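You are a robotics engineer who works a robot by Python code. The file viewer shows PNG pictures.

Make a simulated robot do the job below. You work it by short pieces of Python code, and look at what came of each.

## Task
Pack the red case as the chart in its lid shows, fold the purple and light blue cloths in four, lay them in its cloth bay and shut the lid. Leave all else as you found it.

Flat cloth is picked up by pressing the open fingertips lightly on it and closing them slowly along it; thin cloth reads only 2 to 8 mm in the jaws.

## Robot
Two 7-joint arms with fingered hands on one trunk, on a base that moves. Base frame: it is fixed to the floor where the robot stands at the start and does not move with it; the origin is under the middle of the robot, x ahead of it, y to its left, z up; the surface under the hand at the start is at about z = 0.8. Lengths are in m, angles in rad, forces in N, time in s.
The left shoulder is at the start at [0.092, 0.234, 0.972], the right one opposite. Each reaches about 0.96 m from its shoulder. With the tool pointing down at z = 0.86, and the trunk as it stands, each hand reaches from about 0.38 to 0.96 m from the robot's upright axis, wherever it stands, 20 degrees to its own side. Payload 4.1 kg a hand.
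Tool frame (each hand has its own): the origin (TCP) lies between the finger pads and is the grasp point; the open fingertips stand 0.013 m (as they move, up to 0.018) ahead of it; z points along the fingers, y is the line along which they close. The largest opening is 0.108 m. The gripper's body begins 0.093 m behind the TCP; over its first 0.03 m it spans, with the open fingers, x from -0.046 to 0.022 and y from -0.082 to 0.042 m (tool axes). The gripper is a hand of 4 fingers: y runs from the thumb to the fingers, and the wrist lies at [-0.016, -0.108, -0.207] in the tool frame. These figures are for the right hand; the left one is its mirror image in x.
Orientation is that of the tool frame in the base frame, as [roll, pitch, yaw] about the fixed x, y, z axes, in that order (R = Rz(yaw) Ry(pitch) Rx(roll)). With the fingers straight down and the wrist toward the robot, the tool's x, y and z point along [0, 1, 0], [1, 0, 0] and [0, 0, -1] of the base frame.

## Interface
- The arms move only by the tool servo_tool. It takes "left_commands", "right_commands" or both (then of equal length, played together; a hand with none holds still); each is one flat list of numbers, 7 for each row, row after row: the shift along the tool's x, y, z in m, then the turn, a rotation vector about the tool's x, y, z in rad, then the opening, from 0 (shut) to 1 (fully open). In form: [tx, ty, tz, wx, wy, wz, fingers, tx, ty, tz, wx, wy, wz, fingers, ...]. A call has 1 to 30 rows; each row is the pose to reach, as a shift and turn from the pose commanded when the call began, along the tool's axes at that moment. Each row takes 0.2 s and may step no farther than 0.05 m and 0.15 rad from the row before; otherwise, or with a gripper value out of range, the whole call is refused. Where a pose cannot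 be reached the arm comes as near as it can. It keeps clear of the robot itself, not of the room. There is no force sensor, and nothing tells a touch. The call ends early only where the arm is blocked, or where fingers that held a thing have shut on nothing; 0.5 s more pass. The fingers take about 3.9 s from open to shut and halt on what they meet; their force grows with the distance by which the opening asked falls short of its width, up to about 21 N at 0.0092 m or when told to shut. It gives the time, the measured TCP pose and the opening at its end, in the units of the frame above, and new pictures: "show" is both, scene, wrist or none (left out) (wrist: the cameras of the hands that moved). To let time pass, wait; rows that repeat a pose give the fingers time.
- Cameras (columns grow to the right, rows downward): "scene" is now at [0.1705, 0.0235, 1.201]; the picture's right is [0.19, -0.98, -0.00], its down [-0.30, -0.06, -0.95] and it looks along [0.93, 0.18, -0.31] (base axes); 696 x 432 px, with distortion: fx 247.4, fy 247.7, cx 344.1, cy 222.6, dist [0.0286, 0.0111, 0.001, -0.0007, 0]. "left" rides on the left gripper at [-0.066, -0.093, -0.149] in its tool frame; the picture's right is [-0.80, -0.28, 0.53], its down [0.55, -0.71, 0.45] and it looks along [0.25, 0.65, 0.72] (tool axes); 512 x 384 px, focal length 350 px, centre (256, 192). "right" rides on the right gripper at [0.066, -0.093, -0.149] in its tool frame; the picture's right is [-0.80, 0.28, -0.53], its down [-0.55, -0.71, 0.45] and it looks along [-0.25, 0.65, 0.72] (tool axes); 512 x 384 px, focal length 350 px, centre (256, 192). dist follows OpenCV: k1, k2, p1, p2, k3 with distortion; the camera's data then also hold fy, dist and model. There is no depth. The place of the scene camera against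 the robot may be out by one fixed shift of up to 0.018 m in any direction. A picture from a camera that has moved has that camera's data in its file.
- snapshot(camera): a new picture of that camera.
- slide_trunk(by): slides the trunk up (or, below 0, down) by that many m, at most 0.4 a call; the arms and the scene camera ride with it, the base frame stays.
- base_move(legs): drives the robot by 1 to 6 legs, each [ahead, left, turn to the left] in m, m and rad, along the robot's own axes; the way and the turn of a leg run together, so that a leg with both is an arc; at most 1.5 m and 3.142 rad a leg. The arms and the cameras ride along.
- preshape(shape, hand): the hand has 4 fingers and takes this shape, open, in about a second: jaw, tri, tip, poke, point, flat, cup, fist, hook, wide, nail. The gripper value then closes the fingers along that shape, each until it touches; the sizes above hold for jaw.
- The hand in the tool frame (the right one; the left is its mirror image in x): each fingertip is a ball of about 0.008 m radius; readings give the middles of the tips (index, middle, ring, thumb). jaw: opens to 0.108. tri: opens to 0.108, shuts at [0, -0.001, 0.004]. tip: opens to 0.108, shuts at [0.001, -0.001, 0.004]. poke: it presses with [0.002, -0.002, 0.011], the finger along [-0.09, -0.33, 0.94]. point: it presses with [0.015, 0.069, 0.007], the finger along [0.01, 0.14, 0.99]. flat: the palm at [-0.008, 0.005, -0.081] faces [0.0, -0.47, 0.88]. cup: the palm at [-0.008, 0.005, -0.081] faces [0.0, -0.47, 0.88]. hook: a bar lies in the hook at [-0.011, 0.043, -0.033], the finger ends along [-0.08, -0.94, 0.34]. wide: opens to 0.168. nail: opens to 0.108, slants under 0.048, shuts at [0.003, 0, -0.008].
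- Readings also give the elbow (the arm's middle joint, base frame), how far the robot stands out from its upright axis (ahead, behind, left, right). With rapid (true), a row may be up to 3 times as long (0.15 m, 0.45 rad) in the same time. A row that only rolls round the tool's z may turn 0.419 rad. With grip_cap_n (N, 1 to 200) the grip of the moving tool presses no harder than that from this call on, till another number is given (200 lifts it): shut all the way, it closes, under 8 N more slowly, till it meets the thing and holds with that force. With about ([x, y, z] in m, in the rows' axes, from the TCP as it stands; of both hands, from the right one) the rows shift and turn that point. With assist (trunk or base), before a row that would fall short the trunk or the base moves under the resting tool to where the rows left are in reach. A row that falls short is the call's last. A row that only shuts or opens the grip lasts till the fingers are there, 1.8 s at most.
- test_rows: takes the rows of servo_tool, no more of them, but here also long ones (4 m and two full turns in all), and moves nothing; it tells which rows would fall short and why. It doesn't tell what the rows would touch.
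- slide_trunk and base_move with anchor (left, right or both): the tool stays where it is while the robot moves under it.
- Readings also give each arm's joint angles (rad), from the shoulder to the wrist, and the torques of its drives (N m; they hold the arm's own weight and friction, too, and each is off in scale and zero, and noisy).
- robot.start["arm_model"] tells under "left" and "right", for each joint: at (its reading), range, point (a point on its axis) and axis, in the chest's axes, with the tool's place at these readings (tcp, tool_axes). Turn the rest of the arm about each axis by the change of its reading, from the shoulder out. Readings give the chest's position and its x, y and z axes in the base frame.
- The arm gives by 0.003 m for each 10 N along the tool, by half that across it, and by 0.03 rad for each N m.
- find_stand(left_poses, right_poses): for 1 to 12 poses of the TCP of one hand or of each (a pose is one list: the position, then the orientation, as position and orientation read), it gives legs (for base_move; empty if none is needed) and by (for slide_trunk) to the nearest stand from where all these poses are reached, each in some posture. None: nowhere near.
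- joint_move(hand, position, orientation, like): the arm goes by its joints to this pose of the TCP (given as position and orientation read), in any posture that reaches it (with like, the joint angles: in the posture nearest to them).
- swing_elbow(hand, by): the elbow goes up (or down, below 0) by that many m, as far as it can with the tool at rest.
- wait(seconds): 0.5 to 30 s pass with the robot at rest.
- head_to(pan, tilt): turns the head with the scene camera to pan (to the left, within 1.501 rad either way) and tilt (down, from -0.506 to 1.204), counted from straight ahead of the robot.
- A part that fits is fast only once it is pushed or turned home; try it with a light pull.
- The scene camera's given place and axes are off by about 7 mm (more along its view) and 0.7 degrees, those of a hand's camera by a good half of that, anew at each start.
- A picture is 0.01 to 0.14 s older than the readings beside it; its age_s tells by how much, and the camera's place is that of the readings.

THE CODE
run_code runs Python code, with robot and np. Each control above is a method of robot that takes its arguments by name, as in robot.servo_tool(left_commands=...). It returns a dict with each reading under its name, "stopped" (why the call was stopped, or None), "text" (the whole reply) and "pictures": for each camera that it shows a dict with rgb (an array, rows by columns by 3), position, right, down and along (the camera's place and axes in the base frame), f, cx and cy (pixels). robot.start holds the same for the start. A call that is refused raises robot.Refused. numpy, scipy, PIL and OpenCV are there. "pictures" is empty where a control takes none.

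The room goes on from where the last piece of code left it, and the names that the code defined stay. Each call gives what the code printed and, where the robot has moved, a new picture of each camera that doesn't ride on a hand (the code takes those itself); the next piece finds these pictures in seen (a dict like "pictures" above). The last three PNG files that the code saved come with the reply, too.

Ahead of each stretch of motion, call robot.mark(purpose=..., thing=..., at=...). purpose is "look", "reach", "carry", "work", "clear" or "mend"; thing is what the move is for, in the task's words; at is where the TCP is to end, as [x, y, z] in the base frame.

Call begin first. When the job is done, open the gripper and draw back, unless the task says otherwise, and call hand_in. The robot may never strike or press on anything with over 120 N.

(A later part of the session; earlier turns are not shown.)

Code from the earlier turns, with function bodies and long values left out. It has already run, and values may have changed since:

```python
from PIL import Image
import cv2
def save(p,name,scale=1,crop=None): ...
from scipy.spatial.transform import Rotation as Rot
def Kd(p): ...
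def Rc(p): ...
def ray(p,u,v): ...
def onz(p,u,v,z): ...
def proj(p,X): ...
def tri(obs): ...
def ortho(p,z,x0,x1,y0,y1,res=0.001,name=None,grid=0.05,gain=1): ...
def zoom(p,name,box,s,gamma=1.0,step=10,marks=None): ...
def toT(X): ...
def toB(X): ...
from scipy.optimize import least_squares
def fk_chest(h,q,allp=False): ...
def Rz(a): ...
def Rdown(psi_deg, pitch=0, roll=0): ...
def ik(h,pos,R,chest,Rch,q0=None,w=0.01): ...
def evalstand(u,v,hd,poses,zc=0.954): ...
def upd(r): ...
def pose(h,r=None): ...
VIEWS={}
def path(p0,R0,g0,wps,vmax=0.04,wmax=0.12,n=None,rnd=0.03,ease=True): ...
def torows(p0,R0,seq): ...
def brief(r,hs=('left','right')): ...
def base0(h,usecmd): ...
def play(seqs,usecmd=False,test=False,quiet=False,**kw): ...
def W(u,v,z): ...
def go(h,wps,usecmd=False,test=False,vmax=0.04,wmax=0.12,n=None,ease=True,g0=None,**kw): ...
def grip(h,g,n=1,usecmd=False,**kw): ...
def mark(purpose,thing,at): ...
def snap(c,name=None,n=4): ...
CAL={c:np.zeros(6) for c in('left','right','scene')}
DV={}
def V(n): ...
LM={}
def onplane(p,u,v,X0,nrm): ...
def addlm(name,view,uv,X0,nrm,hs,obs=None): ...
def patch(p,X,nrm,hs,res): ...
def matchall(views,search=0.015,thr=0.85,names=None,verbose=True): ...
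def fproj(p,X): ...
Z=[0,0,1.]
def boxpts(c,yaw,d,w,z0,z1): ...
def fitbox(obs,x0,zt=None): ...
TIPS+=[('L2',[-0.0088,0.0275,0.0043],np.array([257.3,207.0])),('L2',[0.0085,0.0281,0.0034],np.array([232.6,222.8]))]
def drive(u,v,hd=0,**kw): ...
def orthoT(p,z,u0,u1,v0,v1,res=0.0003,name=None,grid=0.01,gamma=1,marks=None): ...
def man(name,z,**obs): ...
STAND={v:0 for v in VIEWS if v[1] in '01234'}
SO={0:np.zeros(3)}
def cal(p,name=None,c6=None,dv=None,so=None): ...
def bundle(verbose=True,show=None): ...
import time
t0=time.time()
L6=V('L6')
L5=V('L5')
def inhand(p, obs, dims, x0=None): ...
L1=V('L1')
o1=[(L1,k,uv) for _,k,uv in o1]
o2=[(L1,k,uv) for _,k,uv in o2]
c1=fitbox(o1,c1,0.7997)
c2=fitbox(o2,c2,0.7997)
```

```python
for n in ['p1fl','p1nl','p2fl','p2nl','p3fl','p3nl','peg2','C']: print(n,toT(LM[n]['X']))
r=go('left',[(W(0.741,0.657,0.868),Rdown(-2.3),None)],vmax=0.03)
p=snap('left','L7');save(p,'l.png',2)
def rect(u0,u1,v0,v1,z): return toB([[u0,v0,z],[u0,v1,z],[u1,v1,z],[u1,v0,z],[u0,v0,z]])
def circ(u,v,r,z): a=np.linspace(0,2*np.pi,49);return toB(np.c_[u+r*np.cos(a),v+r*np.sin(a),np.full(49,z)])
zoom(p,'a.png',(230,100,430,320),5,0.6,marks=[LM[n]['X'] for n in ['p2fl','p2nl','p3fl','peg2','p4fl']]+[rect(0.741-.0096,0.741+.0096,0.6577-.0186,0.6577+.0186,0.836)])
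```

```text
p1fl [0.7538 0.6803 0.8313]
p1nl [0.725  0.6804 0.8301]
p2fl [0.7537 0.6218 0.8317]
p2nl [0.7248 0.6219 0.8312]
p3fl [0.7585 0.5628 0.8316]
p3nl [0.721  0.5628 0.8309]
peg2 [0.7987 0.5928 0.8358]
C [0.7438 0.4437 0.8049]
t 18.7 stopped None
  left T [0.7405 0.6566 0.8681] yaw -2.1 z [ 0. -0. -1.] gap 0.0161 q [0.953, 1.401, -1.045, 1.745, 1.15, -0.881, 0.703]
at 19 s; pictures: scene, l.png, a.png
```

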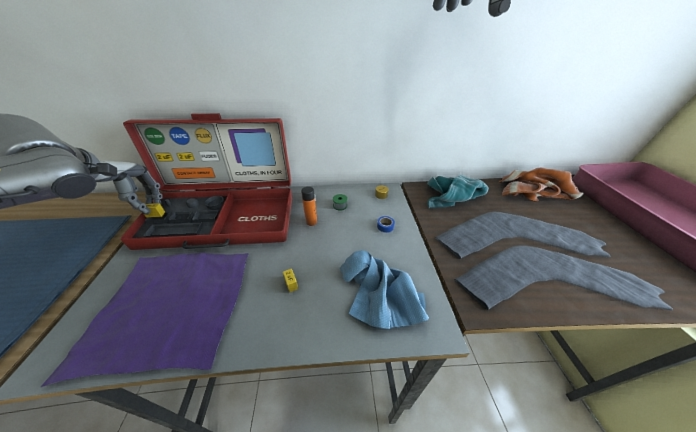

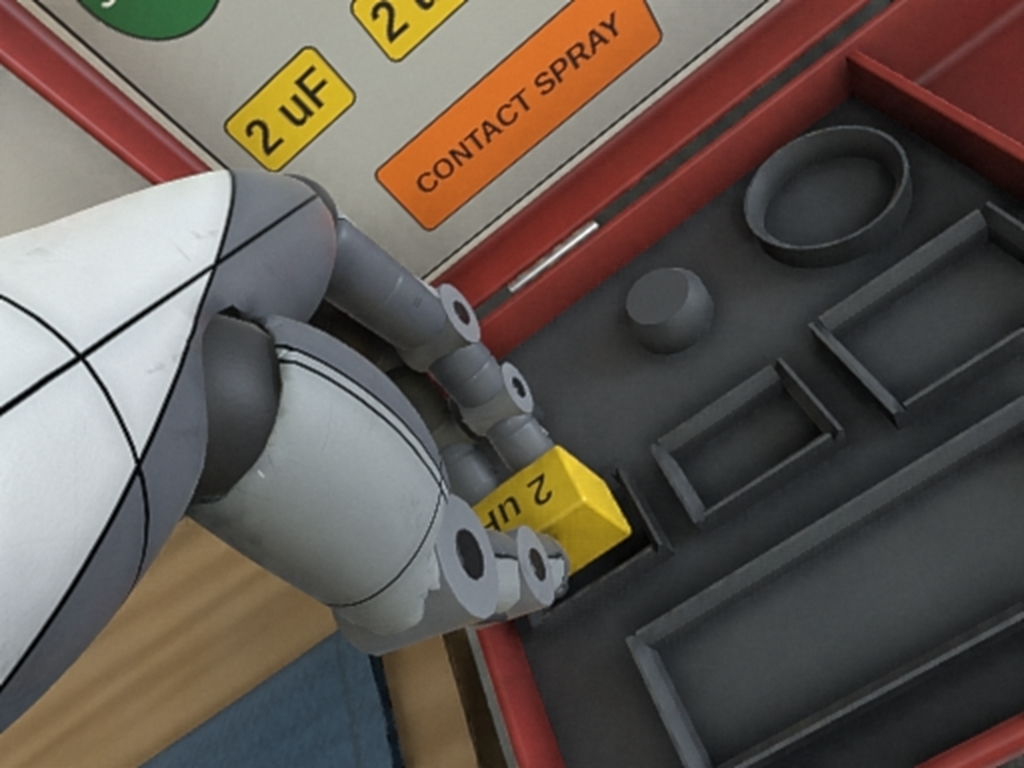

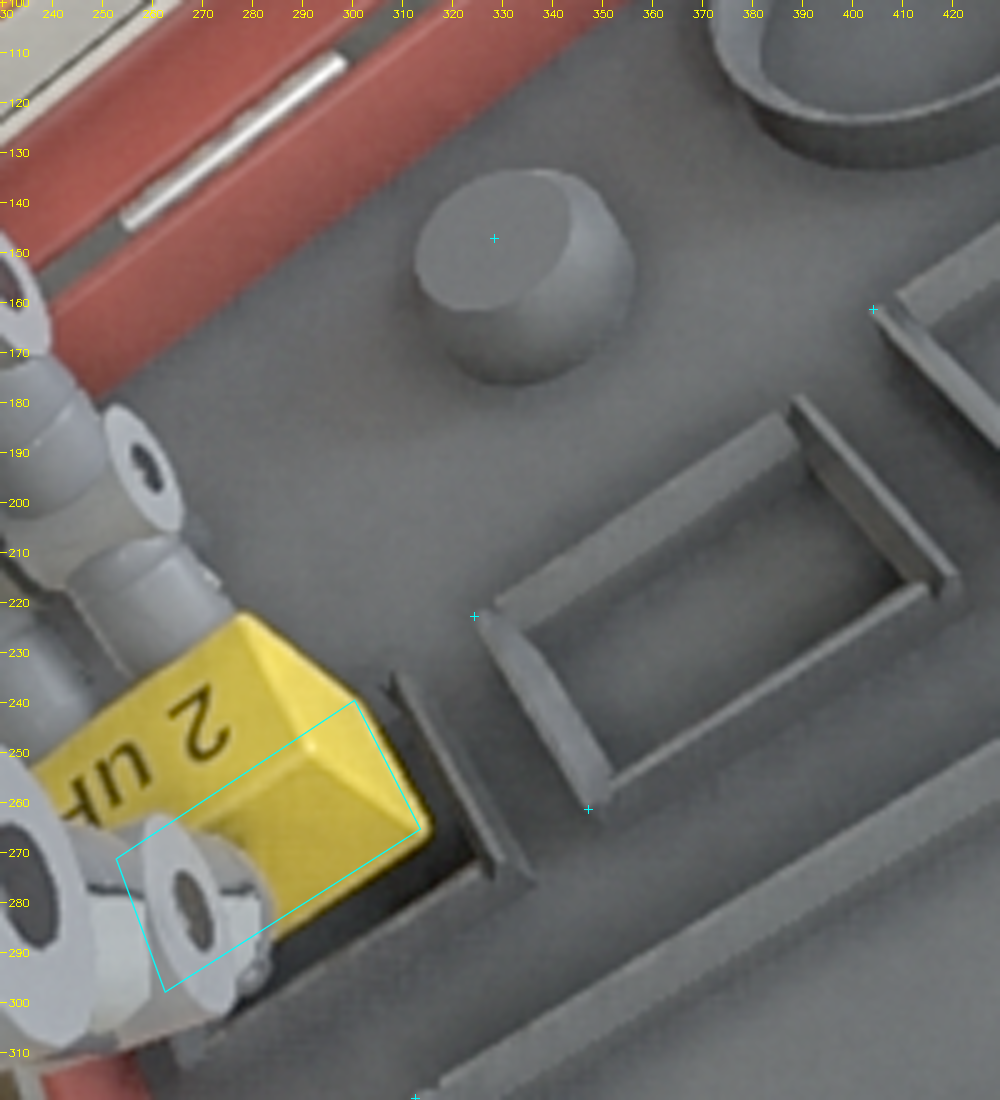

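```python
for n,uv in dict(p2fl=(325,222.5),p2nl=(347.5,261.5),p3fl=(404,161.5),peg2=(328.2,147.7),hl=(254.5,144.2),hr=(298,111.7)).items(): LM[n]['obs']['L7']=np.array(uv)
matchall(['L7'],0.004,0.88)
r=go('left',[(W(0.7405,0.657,0.8495),Rdown(-2.3),None)],vmax=0.008)
p=snap('left','L8');zoom(p,'a.png',(230,100,430,320),4,0.6)
mark('clear','first 2 uF capacitor',W(0.7405,0.657,0.9))
r=grip('left',0.27)
mark('reach','second 2 uF capacitor',W(0.523,0.288,0.829))
r=go('left',[(W(0.739,0.657,0.895),None,0.3,0.025),(W(0.66,0.55,0.93),Rdown(-22),0.36),(W(0.53,0.30,0.90),Rdown(-66),0.36),(W(0.523,0.288,0.868),Rdown(-68),0.34,0.025)])
p=snap('left','L9');save(p,'l.png',2);s=snap('scene','S9');zoom(s,'s.png',(115,105,305,260),6,0.8)
matchall(['L8','L9'],0.006,0.88)
```

```text
uf1 ['L7:0.93']
con ['L7:0.91']
t 20.1 stopped None
  left T [0.7407 0.6572 0.8506] yaw -2.4 z [-0.001  0.005 -1.   ] gap 0.0155 q [0.927, 1.386, -1.052, 1.735, 1.122, -0.857, 0.705]
t 21.7 stopped None
  left T [0.7405 0.6573 0.8493] yaw -2.3 z [-0.002  0.002 -1.   ] gap 0.0282 q [0.925, 1.386, -1.051, 1.735, 1.121, -0.855, 0.709]
t 26.0 stopped None
  left T [0.5222 0.2892 0.8672] yaw -68.2 z [-0.001  0.003 -1.   ] gap 0.0363 q [1.065, 1.14, -1.1, 2.442, 1.197, -0.969, 0.396]
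con ['L8:0.92']
cap2 ['L9:0.92']
at 26 s; pictures: scene, a.png, l.png, s.png
```

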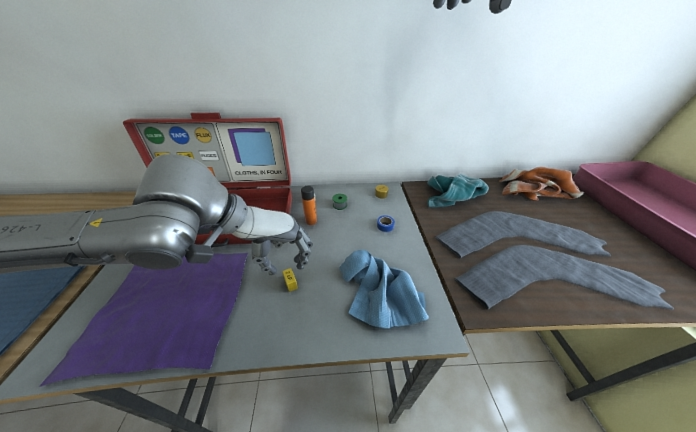

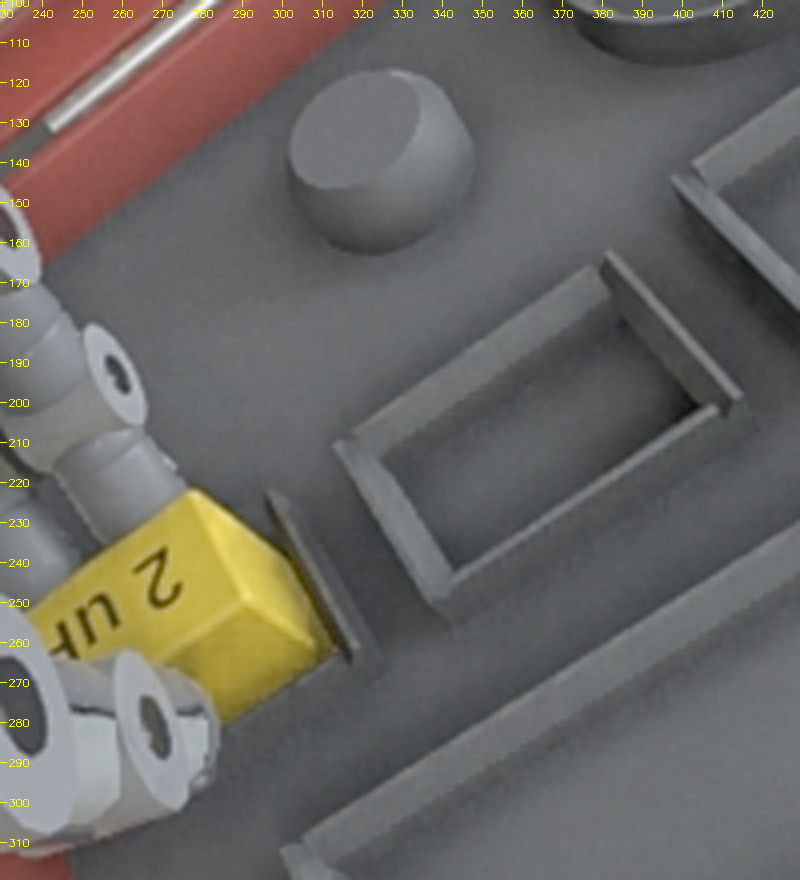

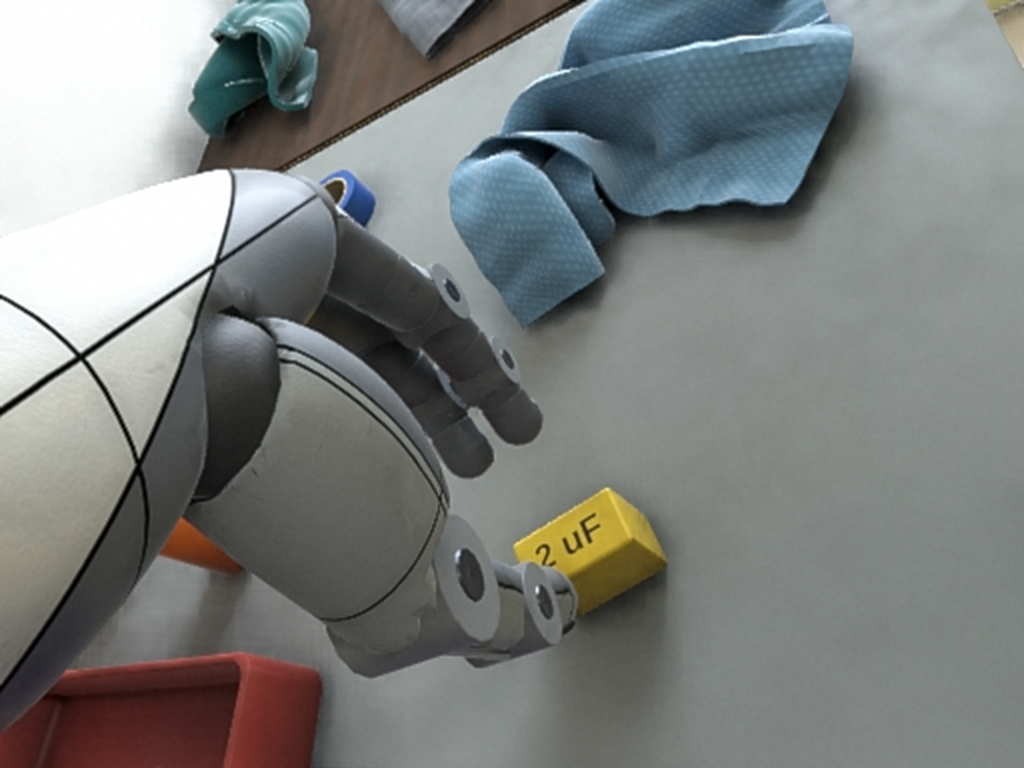

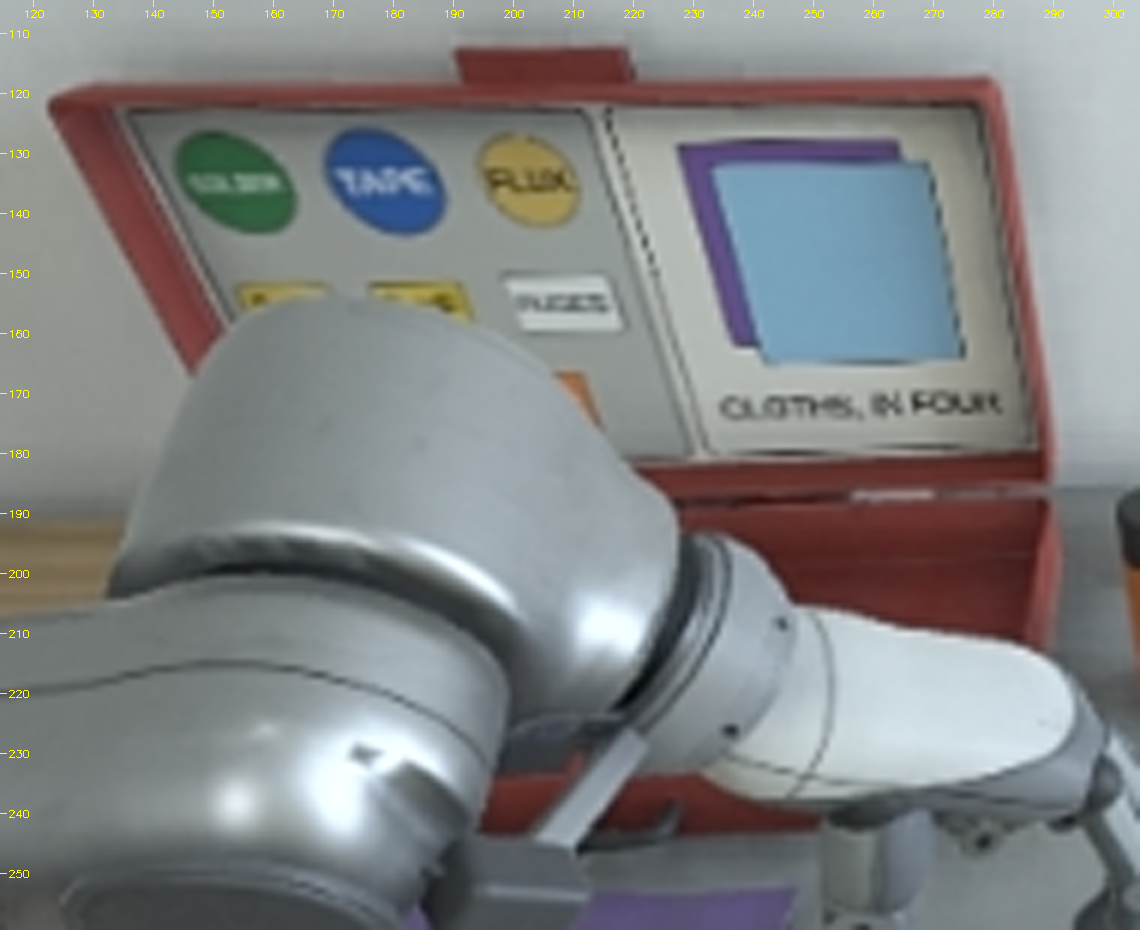

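```python
zoom(V('L9'),'a.png',(215,190,345,320),8,0.8,marks=[LM[n]['X'] for n in ['c2a','c2b','cap2']]+[V('L9')['tp']+V('L9')['tR']@np.array(t) for t in V('L9')['tips']]);print(V('L9')['tips'])
zoom(V('L9'),'b.png',(215,0,440,180),5,0.8)
bundle(False,['cap2','c2a','c2b','C','p2fl'])
```

```text
[[-0.0083, 0.0254, 0.0041], [0.0095, 0.026, 0.0039], [0.0276, -0.0092, -0.0596], [0.0019, -0.0268, 0.0028]]
left [ 1.   5.6 -3.  -0.9  2.7 -0.1] +- [0.5 0.6 1.4 1.7 1.6 1.6]
right [ 4.2 -0.8  3.3 -2.5  5.6  1.6] +- [2.5 2.  2.  2.9 3.7 2.4]
scene [ 3.6  4.6 18.8  4.6 -1.8 -2.8] +- [1.8 2.1 2.2 2.9 2.4 2.2]
stands {0: array([-0.0007, -0.0009, -0.0003])}
C [0.7453 0.444  0.8037] 10 [1.2 0.6 1.4]
cap2 [0.5248 0.288  0.8291] 6 [0.7 0.7 1.3]
c2a [0.5031 0.2897 0.8304] 3 [1.4 0.8 2.1]
c2b [0.511  0.2723 0.8009] 2 [1.8 0.8 3.1]
p2fl [0.755  0.6218 0.8305] 4 [1.2 0.6 1.6]
at 26 s; pictures: a.png, b.png
```

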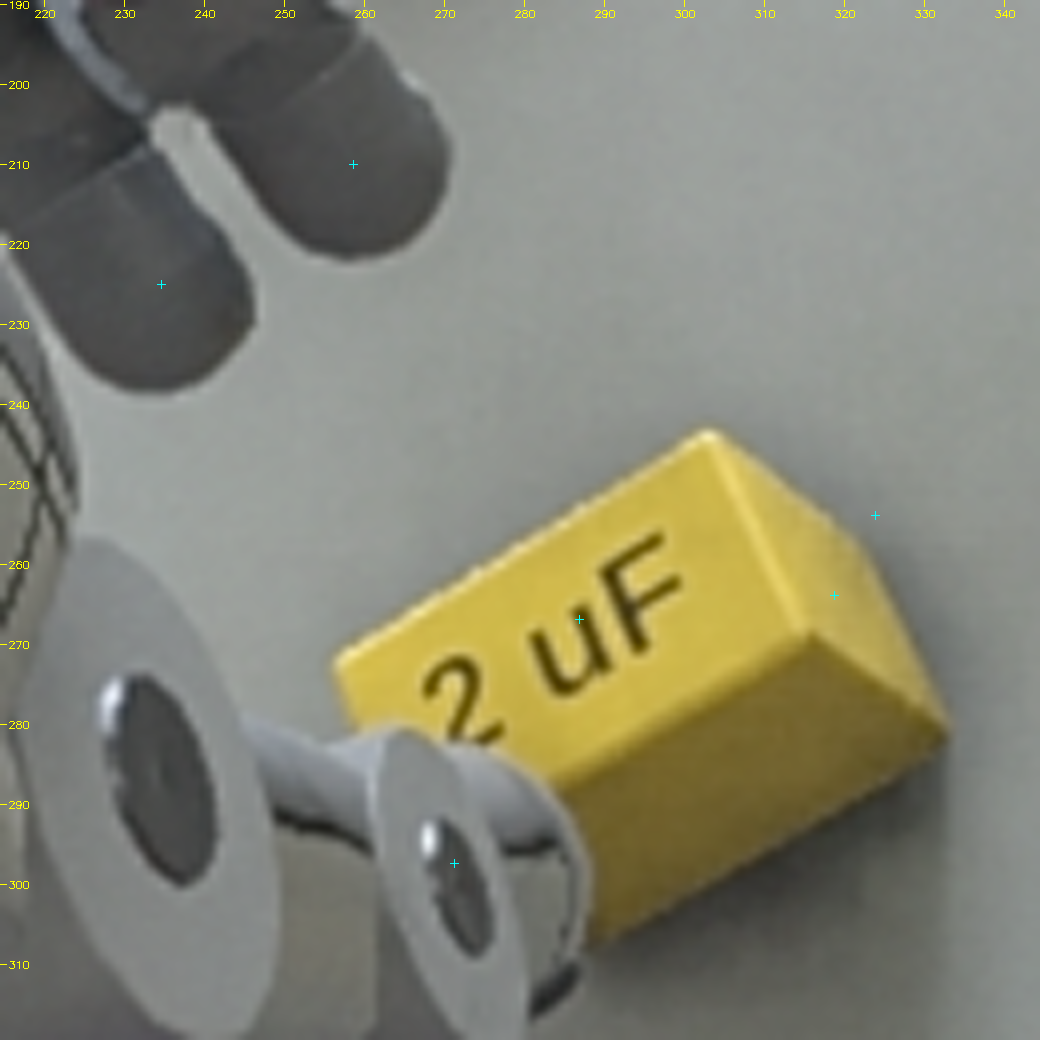

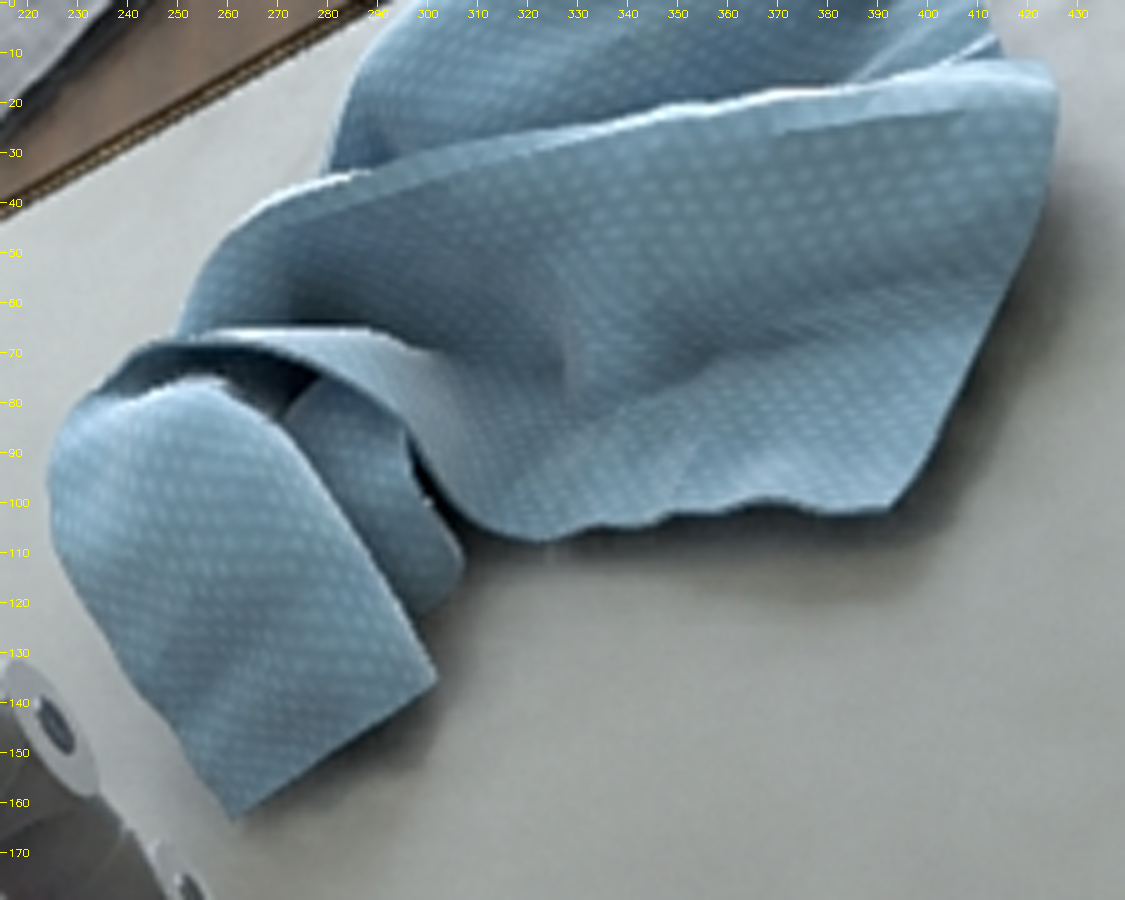

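```python
LM['c2a']['obs']['L9']=np.array([315.7,268.2]);LM['c2b']['obs']['L9']=np.array([322,256.3])
TIPS+=[('L9',[-0.0083,0.0254,0.0041],np.array([258,209.3])),('L9',[0.0095,0.026,0.0039],np.array([233.6,225.8]))]
bundle(False,['cap2','c2a','c2b','C','p2fl','p2nl','p3fl','p3nl','peg2'])
L9=V('L9');zt=0.801
c2=fitbox([(L9,(1,1,1),(255.7,272)),(L9,(1,-1,1),(303.3,242.5)),(L9,(-1,-1,1),(315.7,268.2)),(L9,(-1,-1,0),(333.5,281)),(L9,(1,-1,0),(322,256.3))],c2,zt)
r=go('left',[(W(c2[0],c2[1],0.829),Rdown(c2[2]),0.27)],vmax=0.02)
r=grip('left',0.0,grip_cap_n=9);print(r['left_fingertips'])
mark('carry','second 2 uF capacitor',W(0.741,0.599,0.848))
r=go('left',[(W(c2[0],c2[1],0.87),None,None,0.03),(W(0.62,0.42,0.92),Rdown(-40),None),(W(0.735,0.59,0.90),Rdown(-2),None),(W(0.7405,0.5985,0.868),Rdown(0),None,0.025)])
p=snap('left','L10');save(p,'l.png',2)
zoom(p,'a.png',(230,130,430,340),5,0.6,marks=[LM[n]['X'] for n in ['p3nl','p3fl','p4fl']]+[rect(0.7405-.0096,0.7405+.0096,0.5985-.0186,0.5985+.0186,0.84)])
```

```text
left [ 1.2  5.7 -2.7 -1.1  2.6  0.1] +- [0.5 0.5 1.4 1.6 1.6 1.5]
right [ 4.  -0.8  3.6 -2.6  5.5  1.6] +- [2.5 2.  2.  2.9 3.7 2.4]
scene [ 3.6  4.9 19.1  4.6 -1.9 -2.6] +- [1.8 2.1 2.2 2.9 2.4 2.2]
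stands {0: array([-0.0006, -0.0009, -0.0004])}
C [0.7455 0.4441 0.8033] 10 [1.2 0.6 1.3]
cap2 [0.5247 0.2881 0.829 ] 6 [0.7 0.7 1.2]
c2a [0.5039 0.2902 0.8291] 4 [0.7 0.7 1.3]
c2b [0.5109 0.2723 0.8007] 3 [0.7 0.8 1.4]
p2fl [0.7551 0.6219 0.8302] 4 [1.2 0.5 1.5]
p2nl [0.7263 0.6221 0.8295] 4 [1.1 0.5 1.5]
p3fl [0.7601 0.5632 0.8299] 4 [1.1 0.5 1.4]
p3nl [0.7225 0.5631 0.8292] 3 [1.1 0.5 1.4]
peg2 [0.8002 0.5934 0.8339] 4 [1.2 0.6 1.5]
[  0.5247   0.2884 -68.1516   0.019    0.0372   0.801    0.8294] res 0.37
t 27.3 stopped None
  left T [0.5246 0.2879 0.8291] yaw -68.2 z [-0.001  0.003 -1.   ] gap 0.0291 q [0.993, 1.1, -1.14, 2.409, 1.094, -0.948, 0.382]
t 28.8 stopped None
  left T [0.5247 0.2878 0.8293] yaw -68.2 z [-0.001  0.003 -1.   ] gap 0.0167 q [0.993, 1.101, -1.14, 2.41, 1.094, -0.946, 0.382]
[[-0.0091, 0.0147, 0.0039], [0.0082, 0.0151, 0.004], [0.0267, -0.0083, -0.0664], [-0.0007, -0.0181, 0.0027]]
t 32.8 stopped None
  left T [0.7402 0.5995 0.867 ] yaw 0.0 z [ 0.006 -0.004 -1.   ] gap 0.0164 q [0.963, 1.34, -1.04, 1.84, 1.016, -0.979, 0.899]
at 33 s; pictures: scene, l.png, a.png
```

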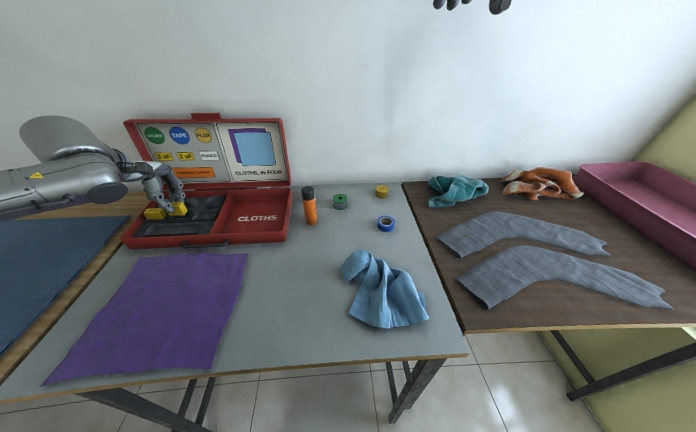

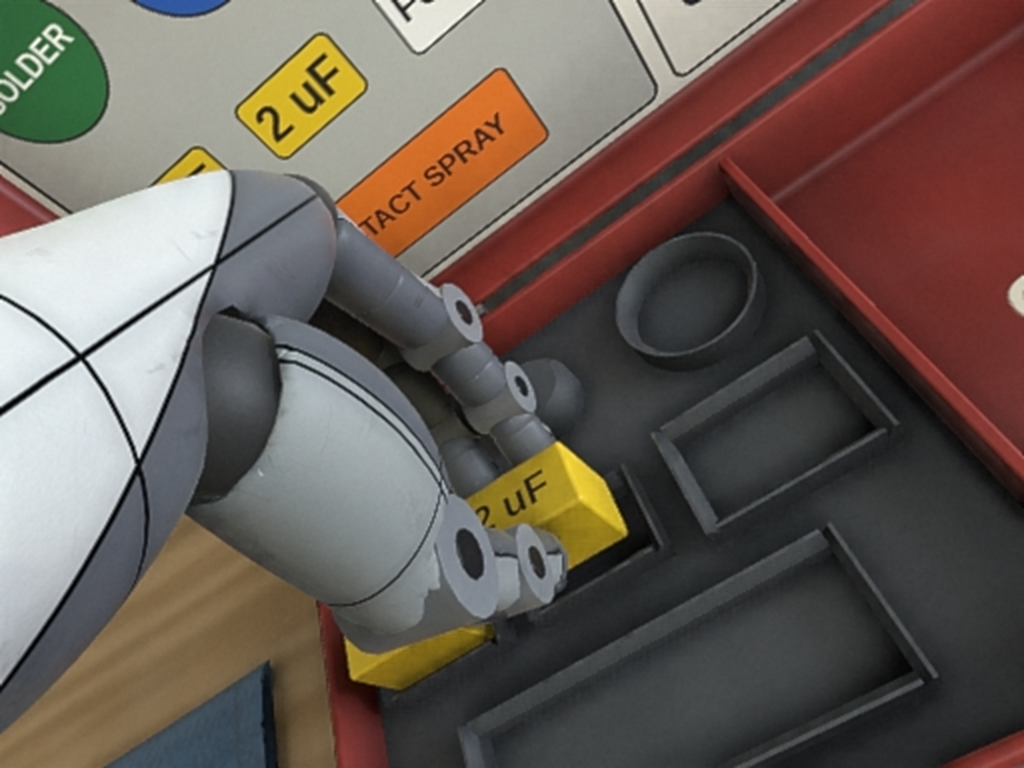

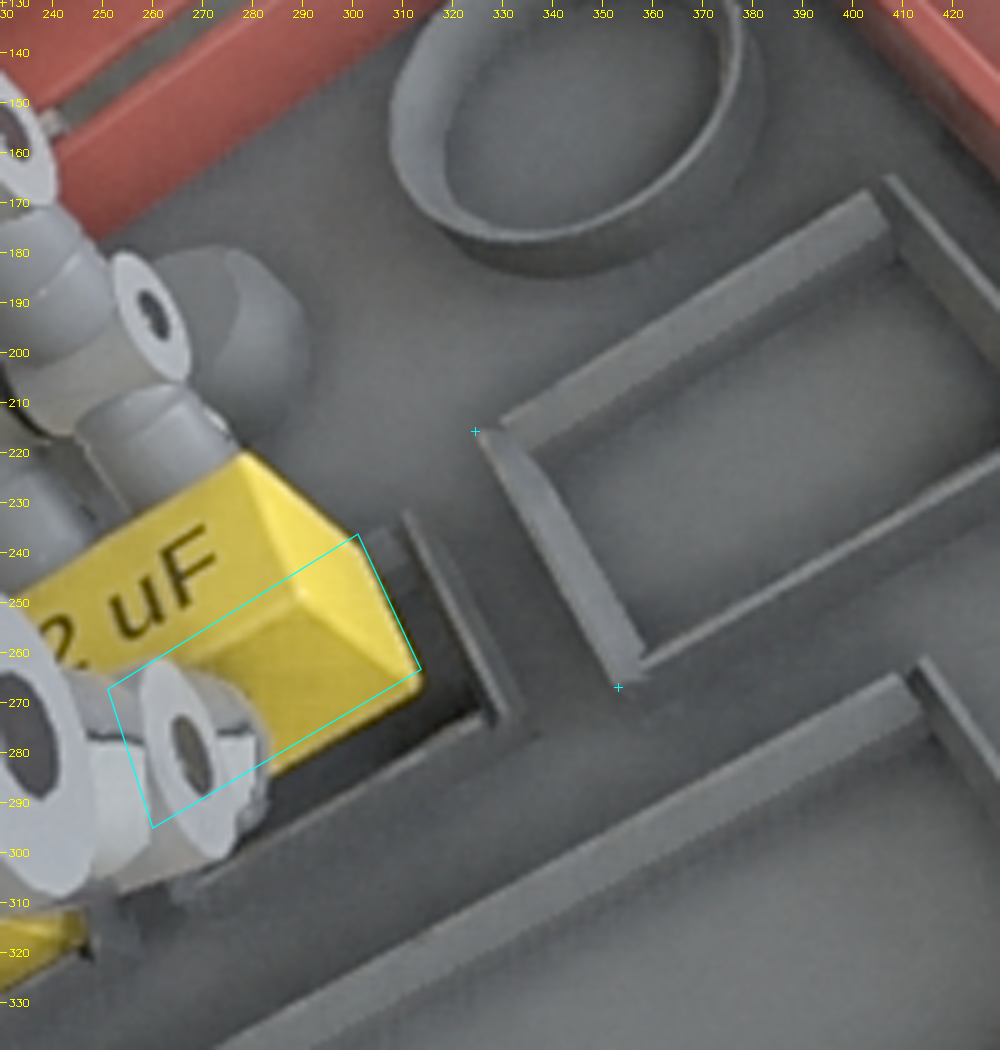

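```python
r=go('left',[(W(0.7412,0.5985,0.847),Rdown(1.5),None)],vmax=0.008)
p=snap('left','L11');zoom(p,'a.png',(230,100,430,320),4,0.6)
mark('clear','second 2 uF capacitor',W(0.7412,0.5985,0.9))
r=grip('left',0.27)
orthoT(V('L10'),0.8297,0.63,0.87,0.44,0.72,0.00025,'o.png',gamma=0.6)
orthoT(V('L0'),0.838,0.62,0.89,0.42,0.73,0.0003,'o2.png',gamma=0.6)
```

```text
t 34.2 stopped None
  left T [0.7407 0.5979 0.8487] yaw 1.5 z [-0.005 -0.005 -1.   ] gap 0.0164 q [0.942, 1.314, -1.047, 1.824, 0.977, -0.981, 0.935]
t 35.6 stopped None
  left T [0.7408 0.598  0.847 ] yaw 1.5 z [-0.006 -0.005 -1.   ] gap 0.0298 q [0.941, 1.314, -1.049, 1.824, 0.977, -0.981, 0.935]
at 36 s; pictures: scene, a.png, o.png, o2.png
```

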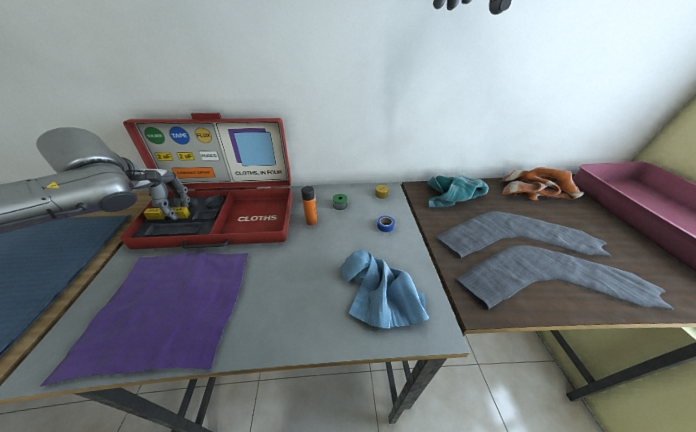

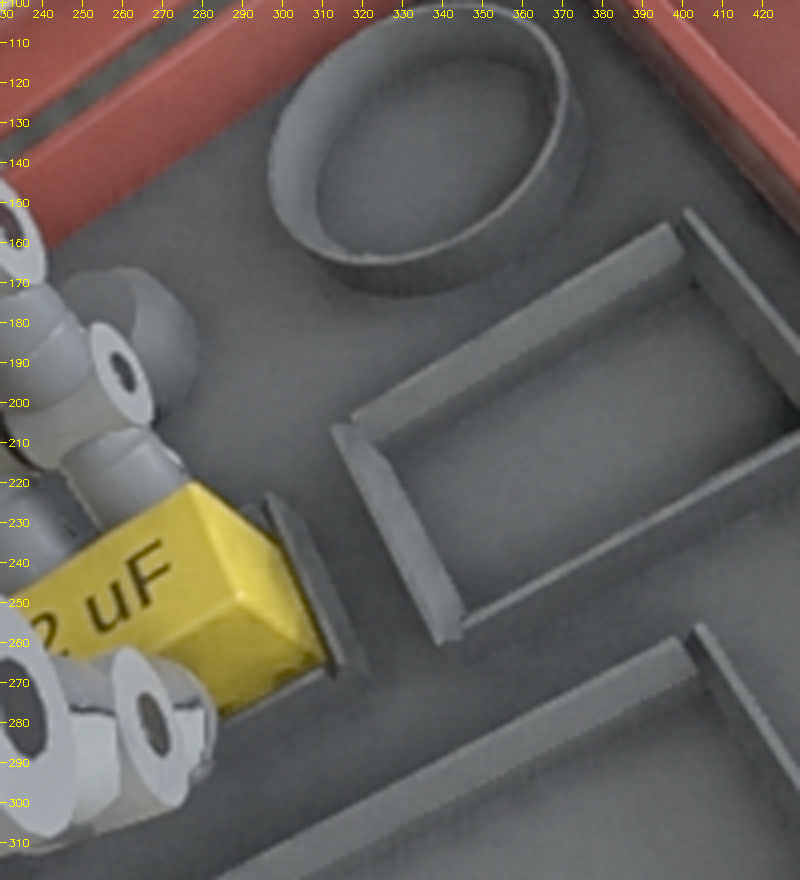

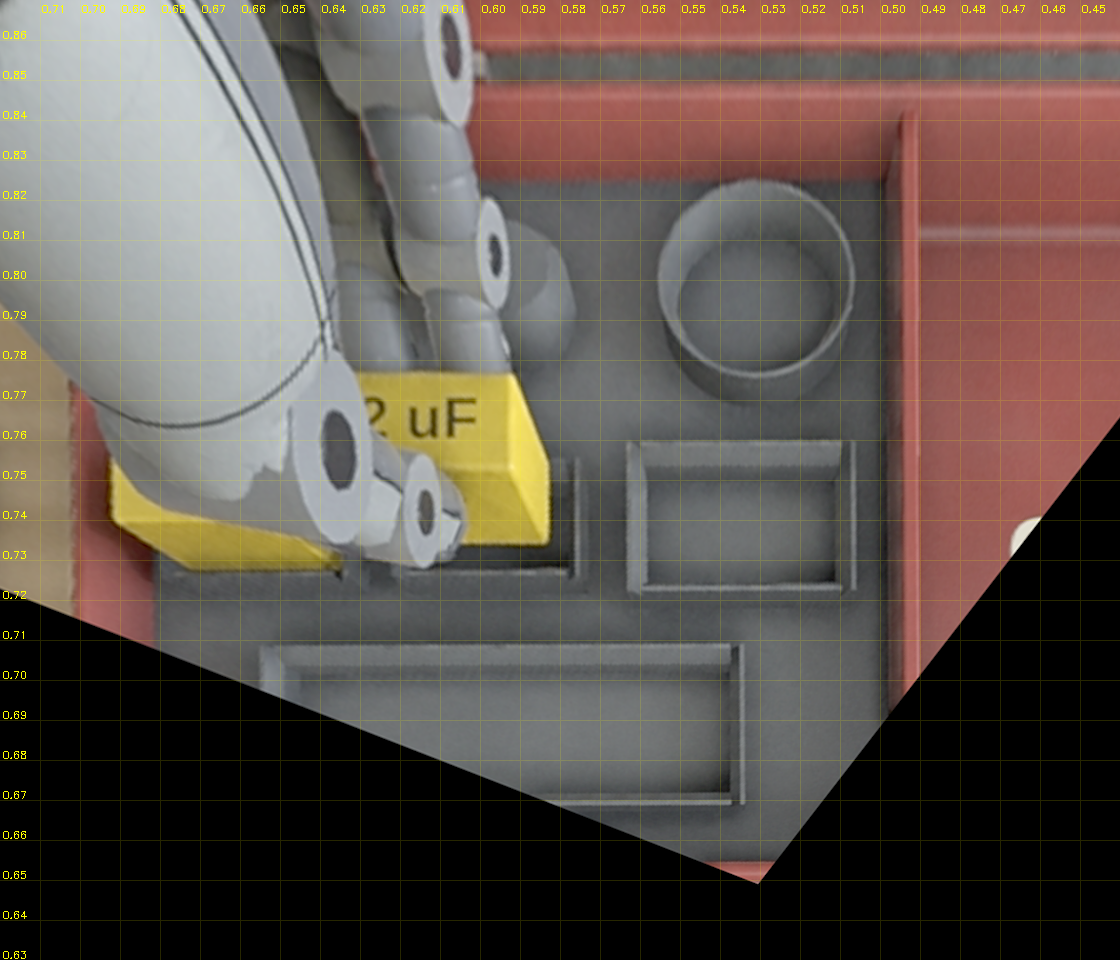

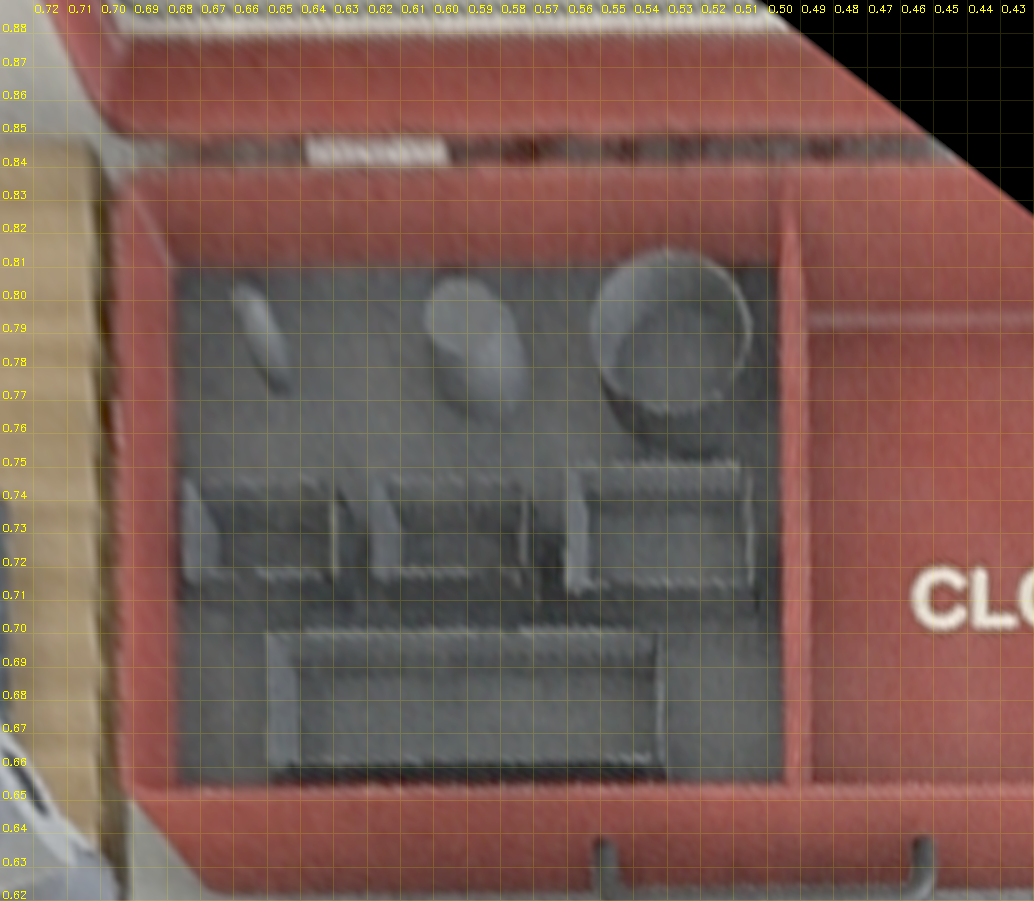

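```python
from scipy.spatial import ConvexHull
from scipy.ndimage import map_coordinates
def hullpts(p,X,n=80):
    uv=fproj(p,X);h=uv[ConvexHull(uv).vertices];h=np.r_[h,h[:1]];s=np.r_[0,np.cumsum(np.linalg.norm(np.diff(h,axis=0),axis=1))]
    t=np.linspace(0,s[-1],n,endpoint=False);q=np.c_[np.interp(t,s,h[:,0]),np.interp(t,s,h[:,1])]
    d=np.roll(q,-1,0)-np.roll(q,1,0);nn=np.c_[d[:,1],-d[:,0]];nn/=np.linalg.norm(nn,axis=1)[:,None]
    if ((q-q.mean(0))*nn).sum()<0: nn=-nn
    return q,nn
def hulldist(p,X,pts):
    eq=ConvexHull(fproj(p,X)).equations;return (pts@eq[:,:2].T+eq[:,2]).max(1)
def edges(p,q,nn,w,feat):
    im=feat(p['rgb'].astype(float));t=np.arange(-w,w+.01,.25);out=[]
    for a,b in zip(q,nn):
        xy=a+t[:,None]*b
        if xy.min()<1 or xy[:,0].max()>im.shape[1]-2 or xy[:,1].max()>im.shape[0]-2: continue
        v=map_coordinates(im,[xy[:,1],xy[:,0]],order=1);g=v[:-4]-v[4:];k=g.argmax()
        if g[k]>3 and 0<k<len(g)-1: out.append(a+b*t[k+2])
    return np.array(out).reshape(-1,2)
FE=dict(green=lambda i:i[...,1]-i[...,0],blue=lambda i:i[...,2]-i[...,0],yellow=lambda i:i[...,0]-i[...,2],dark=lambda i:-i.mean(2),light=lambda i:i.mean(2),can=lambda i:-i[...,2])
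def fitsil(views,model,x0,feat,free=None,ws=(5,3,2),name='a.png',sc=5):
    x=np.array(x0,float);free=list(range(len(x))) if free is None else free
    for w in ws:
        E=[edges(p,*hullpts(p,model(x)),w,FE[feat]) for p in views]
        def f(y):
            xx=x.copy();xx[free]=y;X=model(xx);return np.concatenate([hulldist(p,X,e) for p,e in zip(views,E) if len(e)])
        s=least_squares(f,x[free],x_scale=0.001,loss='cauchy',f_scale=0.5);x[free]=s.x
    print(feat,x,'med res %.2f'%np.median(np.abs(s.fun)),len(s.fun))
    ims=[]
    for p in views:
        q,_=hullpts(p,model(x));c=np.round((q.min(0)+q.max(0))/2).astype(int);hs=int(np.ptp(q,axis=0).max()/2+12);k=400/(2*hs)
        M=np.array([[k,0,200-k*c[0]],[0,k,200-k*c[1]]]);im=cv2.warpAffine(p['rgb'],M,(400,400),flags=cv2.INTER_CUBIC)
        im=((im/255.)**0.75*255).astype(np.uint8)
        for a in q@M[:,:2].T+M[:,2]: cv2.circle(im,tuple(np.round(a).astype(int).tolist()),1,(255,0,255),-1)
        ims.append(im)
    im=np.concatenate(ims,1)
    if name: Image.fromarray(im).save(name)
    return x,im
def cyl(x): return np.r_[circ(x[0],x[1],x[2],x[3]),circ(x[0],x[1],x[2],x[4])]
print(toT(LM['spool']['X']),toT(LM['tape']['X']))
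X,e=tri([(V('R5'),167,213.3),(V('L5'),411,5)]);print(toT(X),e);fx=toT(X)
X,e=tri([(V('R5'),13,167.5),(V('L5'),266,134),(V('R0'),162,137)]);print(toT(X),e);cx=toT(X)
sp=toT(LM['spool']['X']);tp=toT(LM['tape']['X'])
vv=[V('L5'),V('R5'),V('R0')]
spool,i1=fitsil(vv,cyl,[sp[0],sp[1],.022,zt,sp[2]],'green')
tape,i2=fitsil(vv,cyl,[tp[0],tp[1],.024,zt,tp[2]],'blue')
flux,i3=fitsil(vv,cyl,[fx[0],fx[1],.019,zt,0.823],'yellow')
can,i4=fitsil(vv+[V('L1')],cyl,[cx[0],cx[1],.015,zt,cx[2]],'can')
Image.fromarray(np.concatenate([i1,i2,i3],0)).save('b.png')
```

```text
[0.7964 0.1682 0.826 ] [0.6967 0.0466 0.8172]
[0.8423 0.0334 0.8216] [array([-0. , -0.1]), array([ 0.3, -0. ])]
[0.7267 0.252  0.9072] [array([0.1, 0.3]), array([0.4, 0.4]), array([ 0.3, -0.6])]
green [0.7961 0.1679 0.0219 0.7981 0.8258] med res 0.23 226
blue [0.6979 0.0462 0.023  0.7965 0.8156] med res 0.23 192
yellow [0.8428 0.033  0.0191 0.7976 0.8229] med res 0.24 193
can [0.7268 0.2527 0.0153 0.7994 0.9091] med res 0.27 253
at 36 s; pictures: a.png, b.png
```

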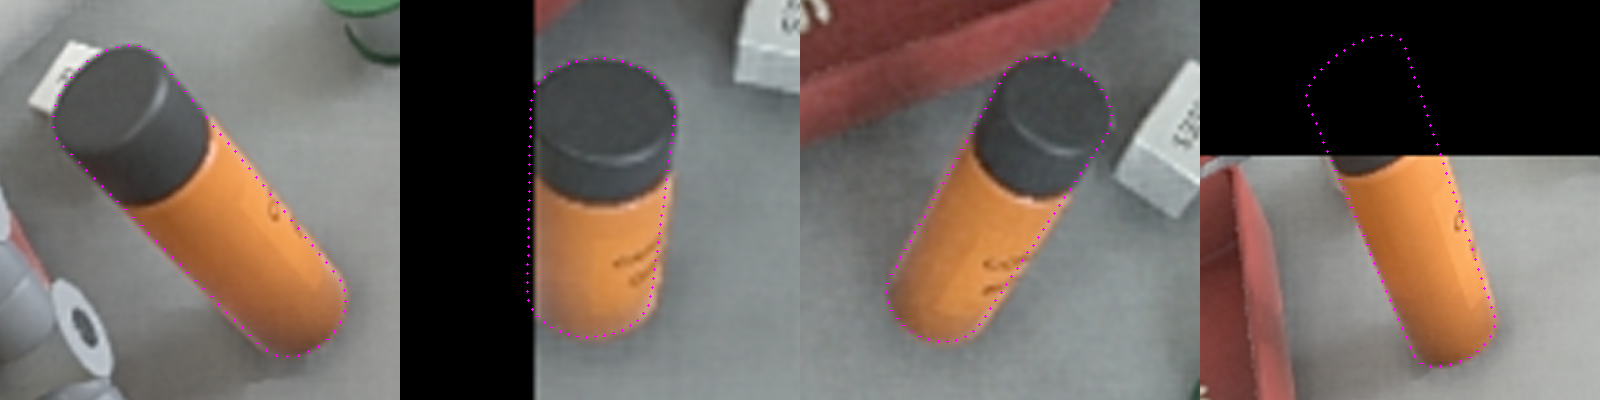

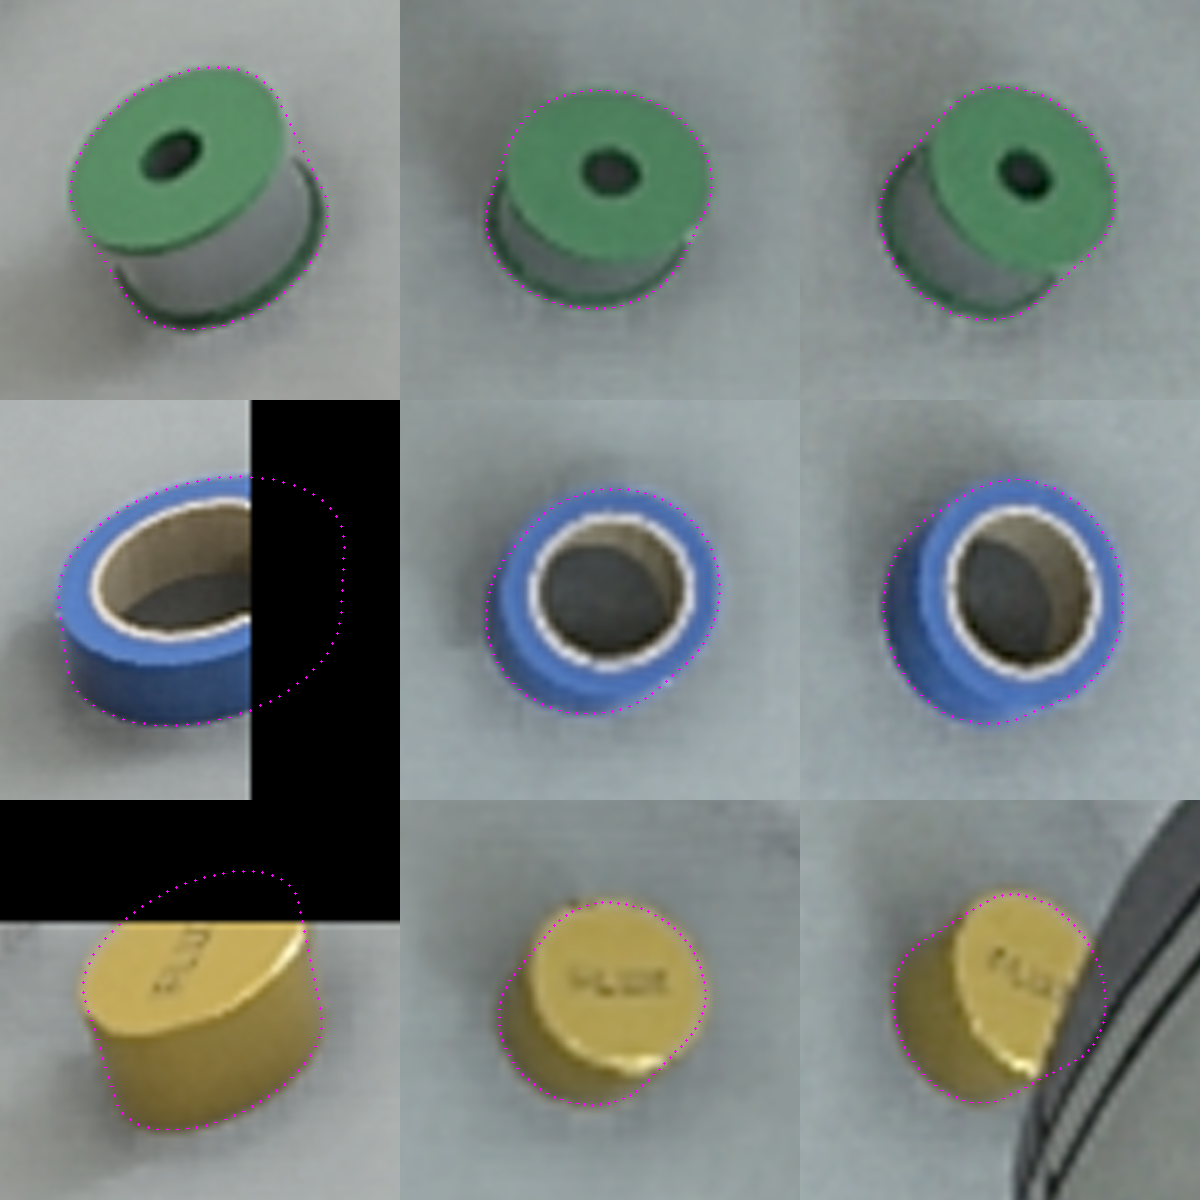

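```python
def intool(vn,uv,x):
    p=cal(VIEWS[vn]);X=onplane(p,*uv,p['tp']+p['tR'][:,0]*x,p['tR'][:,0]);return p['tR'].T@(X-p['tp'])
for vn,idx,thb in [('L0',[(241,155.5),(218,138)],[(279,346),(234,292)]),('L1',[(247,168.5),(220,137)],[(275,323),(234,299)]),('L2',[(252.5,178),(224.5,144)],[(272,305),(234,292)]),('L3',[(258,193),(229,157)],[(267,281),(234,274)])]:
    print(vn,'index DIP,PIP',[intool(vn,u,-0.018).round(3) for u in idx],'thumb',[intool(vn,u,x).round(3) for u,x in zip(thb,(-0.007,-0.008))])
for vn,uv in [('L0',(280.3,74.3)),('L3',(62,73))]: print(vn,toT(onz(V(vn),*uv,0.838)))
print([ (toT(X),e) for X,e in [tri([(V('L0'),284.7,81.8),(V('L5'),61,316.5)])]])
zoom(V('L3'),'a.png',(35,15,145,100),9,0.55,marks=[circ(0.8,0.656,0.005,0.818),circ(0.8,0.656,0.003,0.838),circ(0.8002,0.5934,0.0115,0.834),circ(0.8002,0.5934,0.015,0.818)])
zoom(V('L0'),'b.png',(265,45,345,100),12,0.55,marks=[circ(0.8,0.656,0.005,0.818),circ(0.8,0.656,0.003,0.838),circ(0.8002,0.5934,0.0115,0.834),circ(0.8002,0.5934,0.015,0.818)])
zoom(V('L5'),'c.png',(35,270,115,330),12,0.55,marks=[circ(0.8,0.656,0.005,0.818),circ(0.8,0.656,0.003,0.838),circ(0.8002,0.5934,0.0115,0.834),circ(0.8002,0.5934,0.015,0.818)])
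```

```text
L0 index DIP,PIP [array([-0.018,  0.052, -0.014]), array([-0.018,  0.047, -0.038])] thumb [array([-0.007, -0.057, -0.023]), array([-0.008, -0.041, -0.048])]
L1 index DIP,PIP [array([-0.018,  0.042, -0.013]), array([-0.018,  0.051, -0.035])] thumb [array([-0.007, -0.047, -0.02 ]), array([-0.008, -0.045, -0.049])]
L2 index DIP,PIP [array([-0.018,  0.036, -0.01 ]), array([-0.018,  0.047, -0.033])] thumb [array([-0.007, -0.038, -0.017]), array([-0.008, -0.041, -0.047])]
L3 index DIP,PIP [array([-0.018,  0.023, -0.012]), array([-0.018,  0.036, -0.033])] thumb [array([-0.007, -0.026, -0.014]), array([-0.008, -0.033, -0.044])]
L0 [0.8023 0.6576 0.838 ]
L3 [0.8019 0.6569 0.838 ]
[(array([0.7999, 0.6577, 0.8214]), [array([0.1, 0.2]), array([-0.2, -0.2])])]
at 36 s; pictures: a.png, b.png, c.png
```

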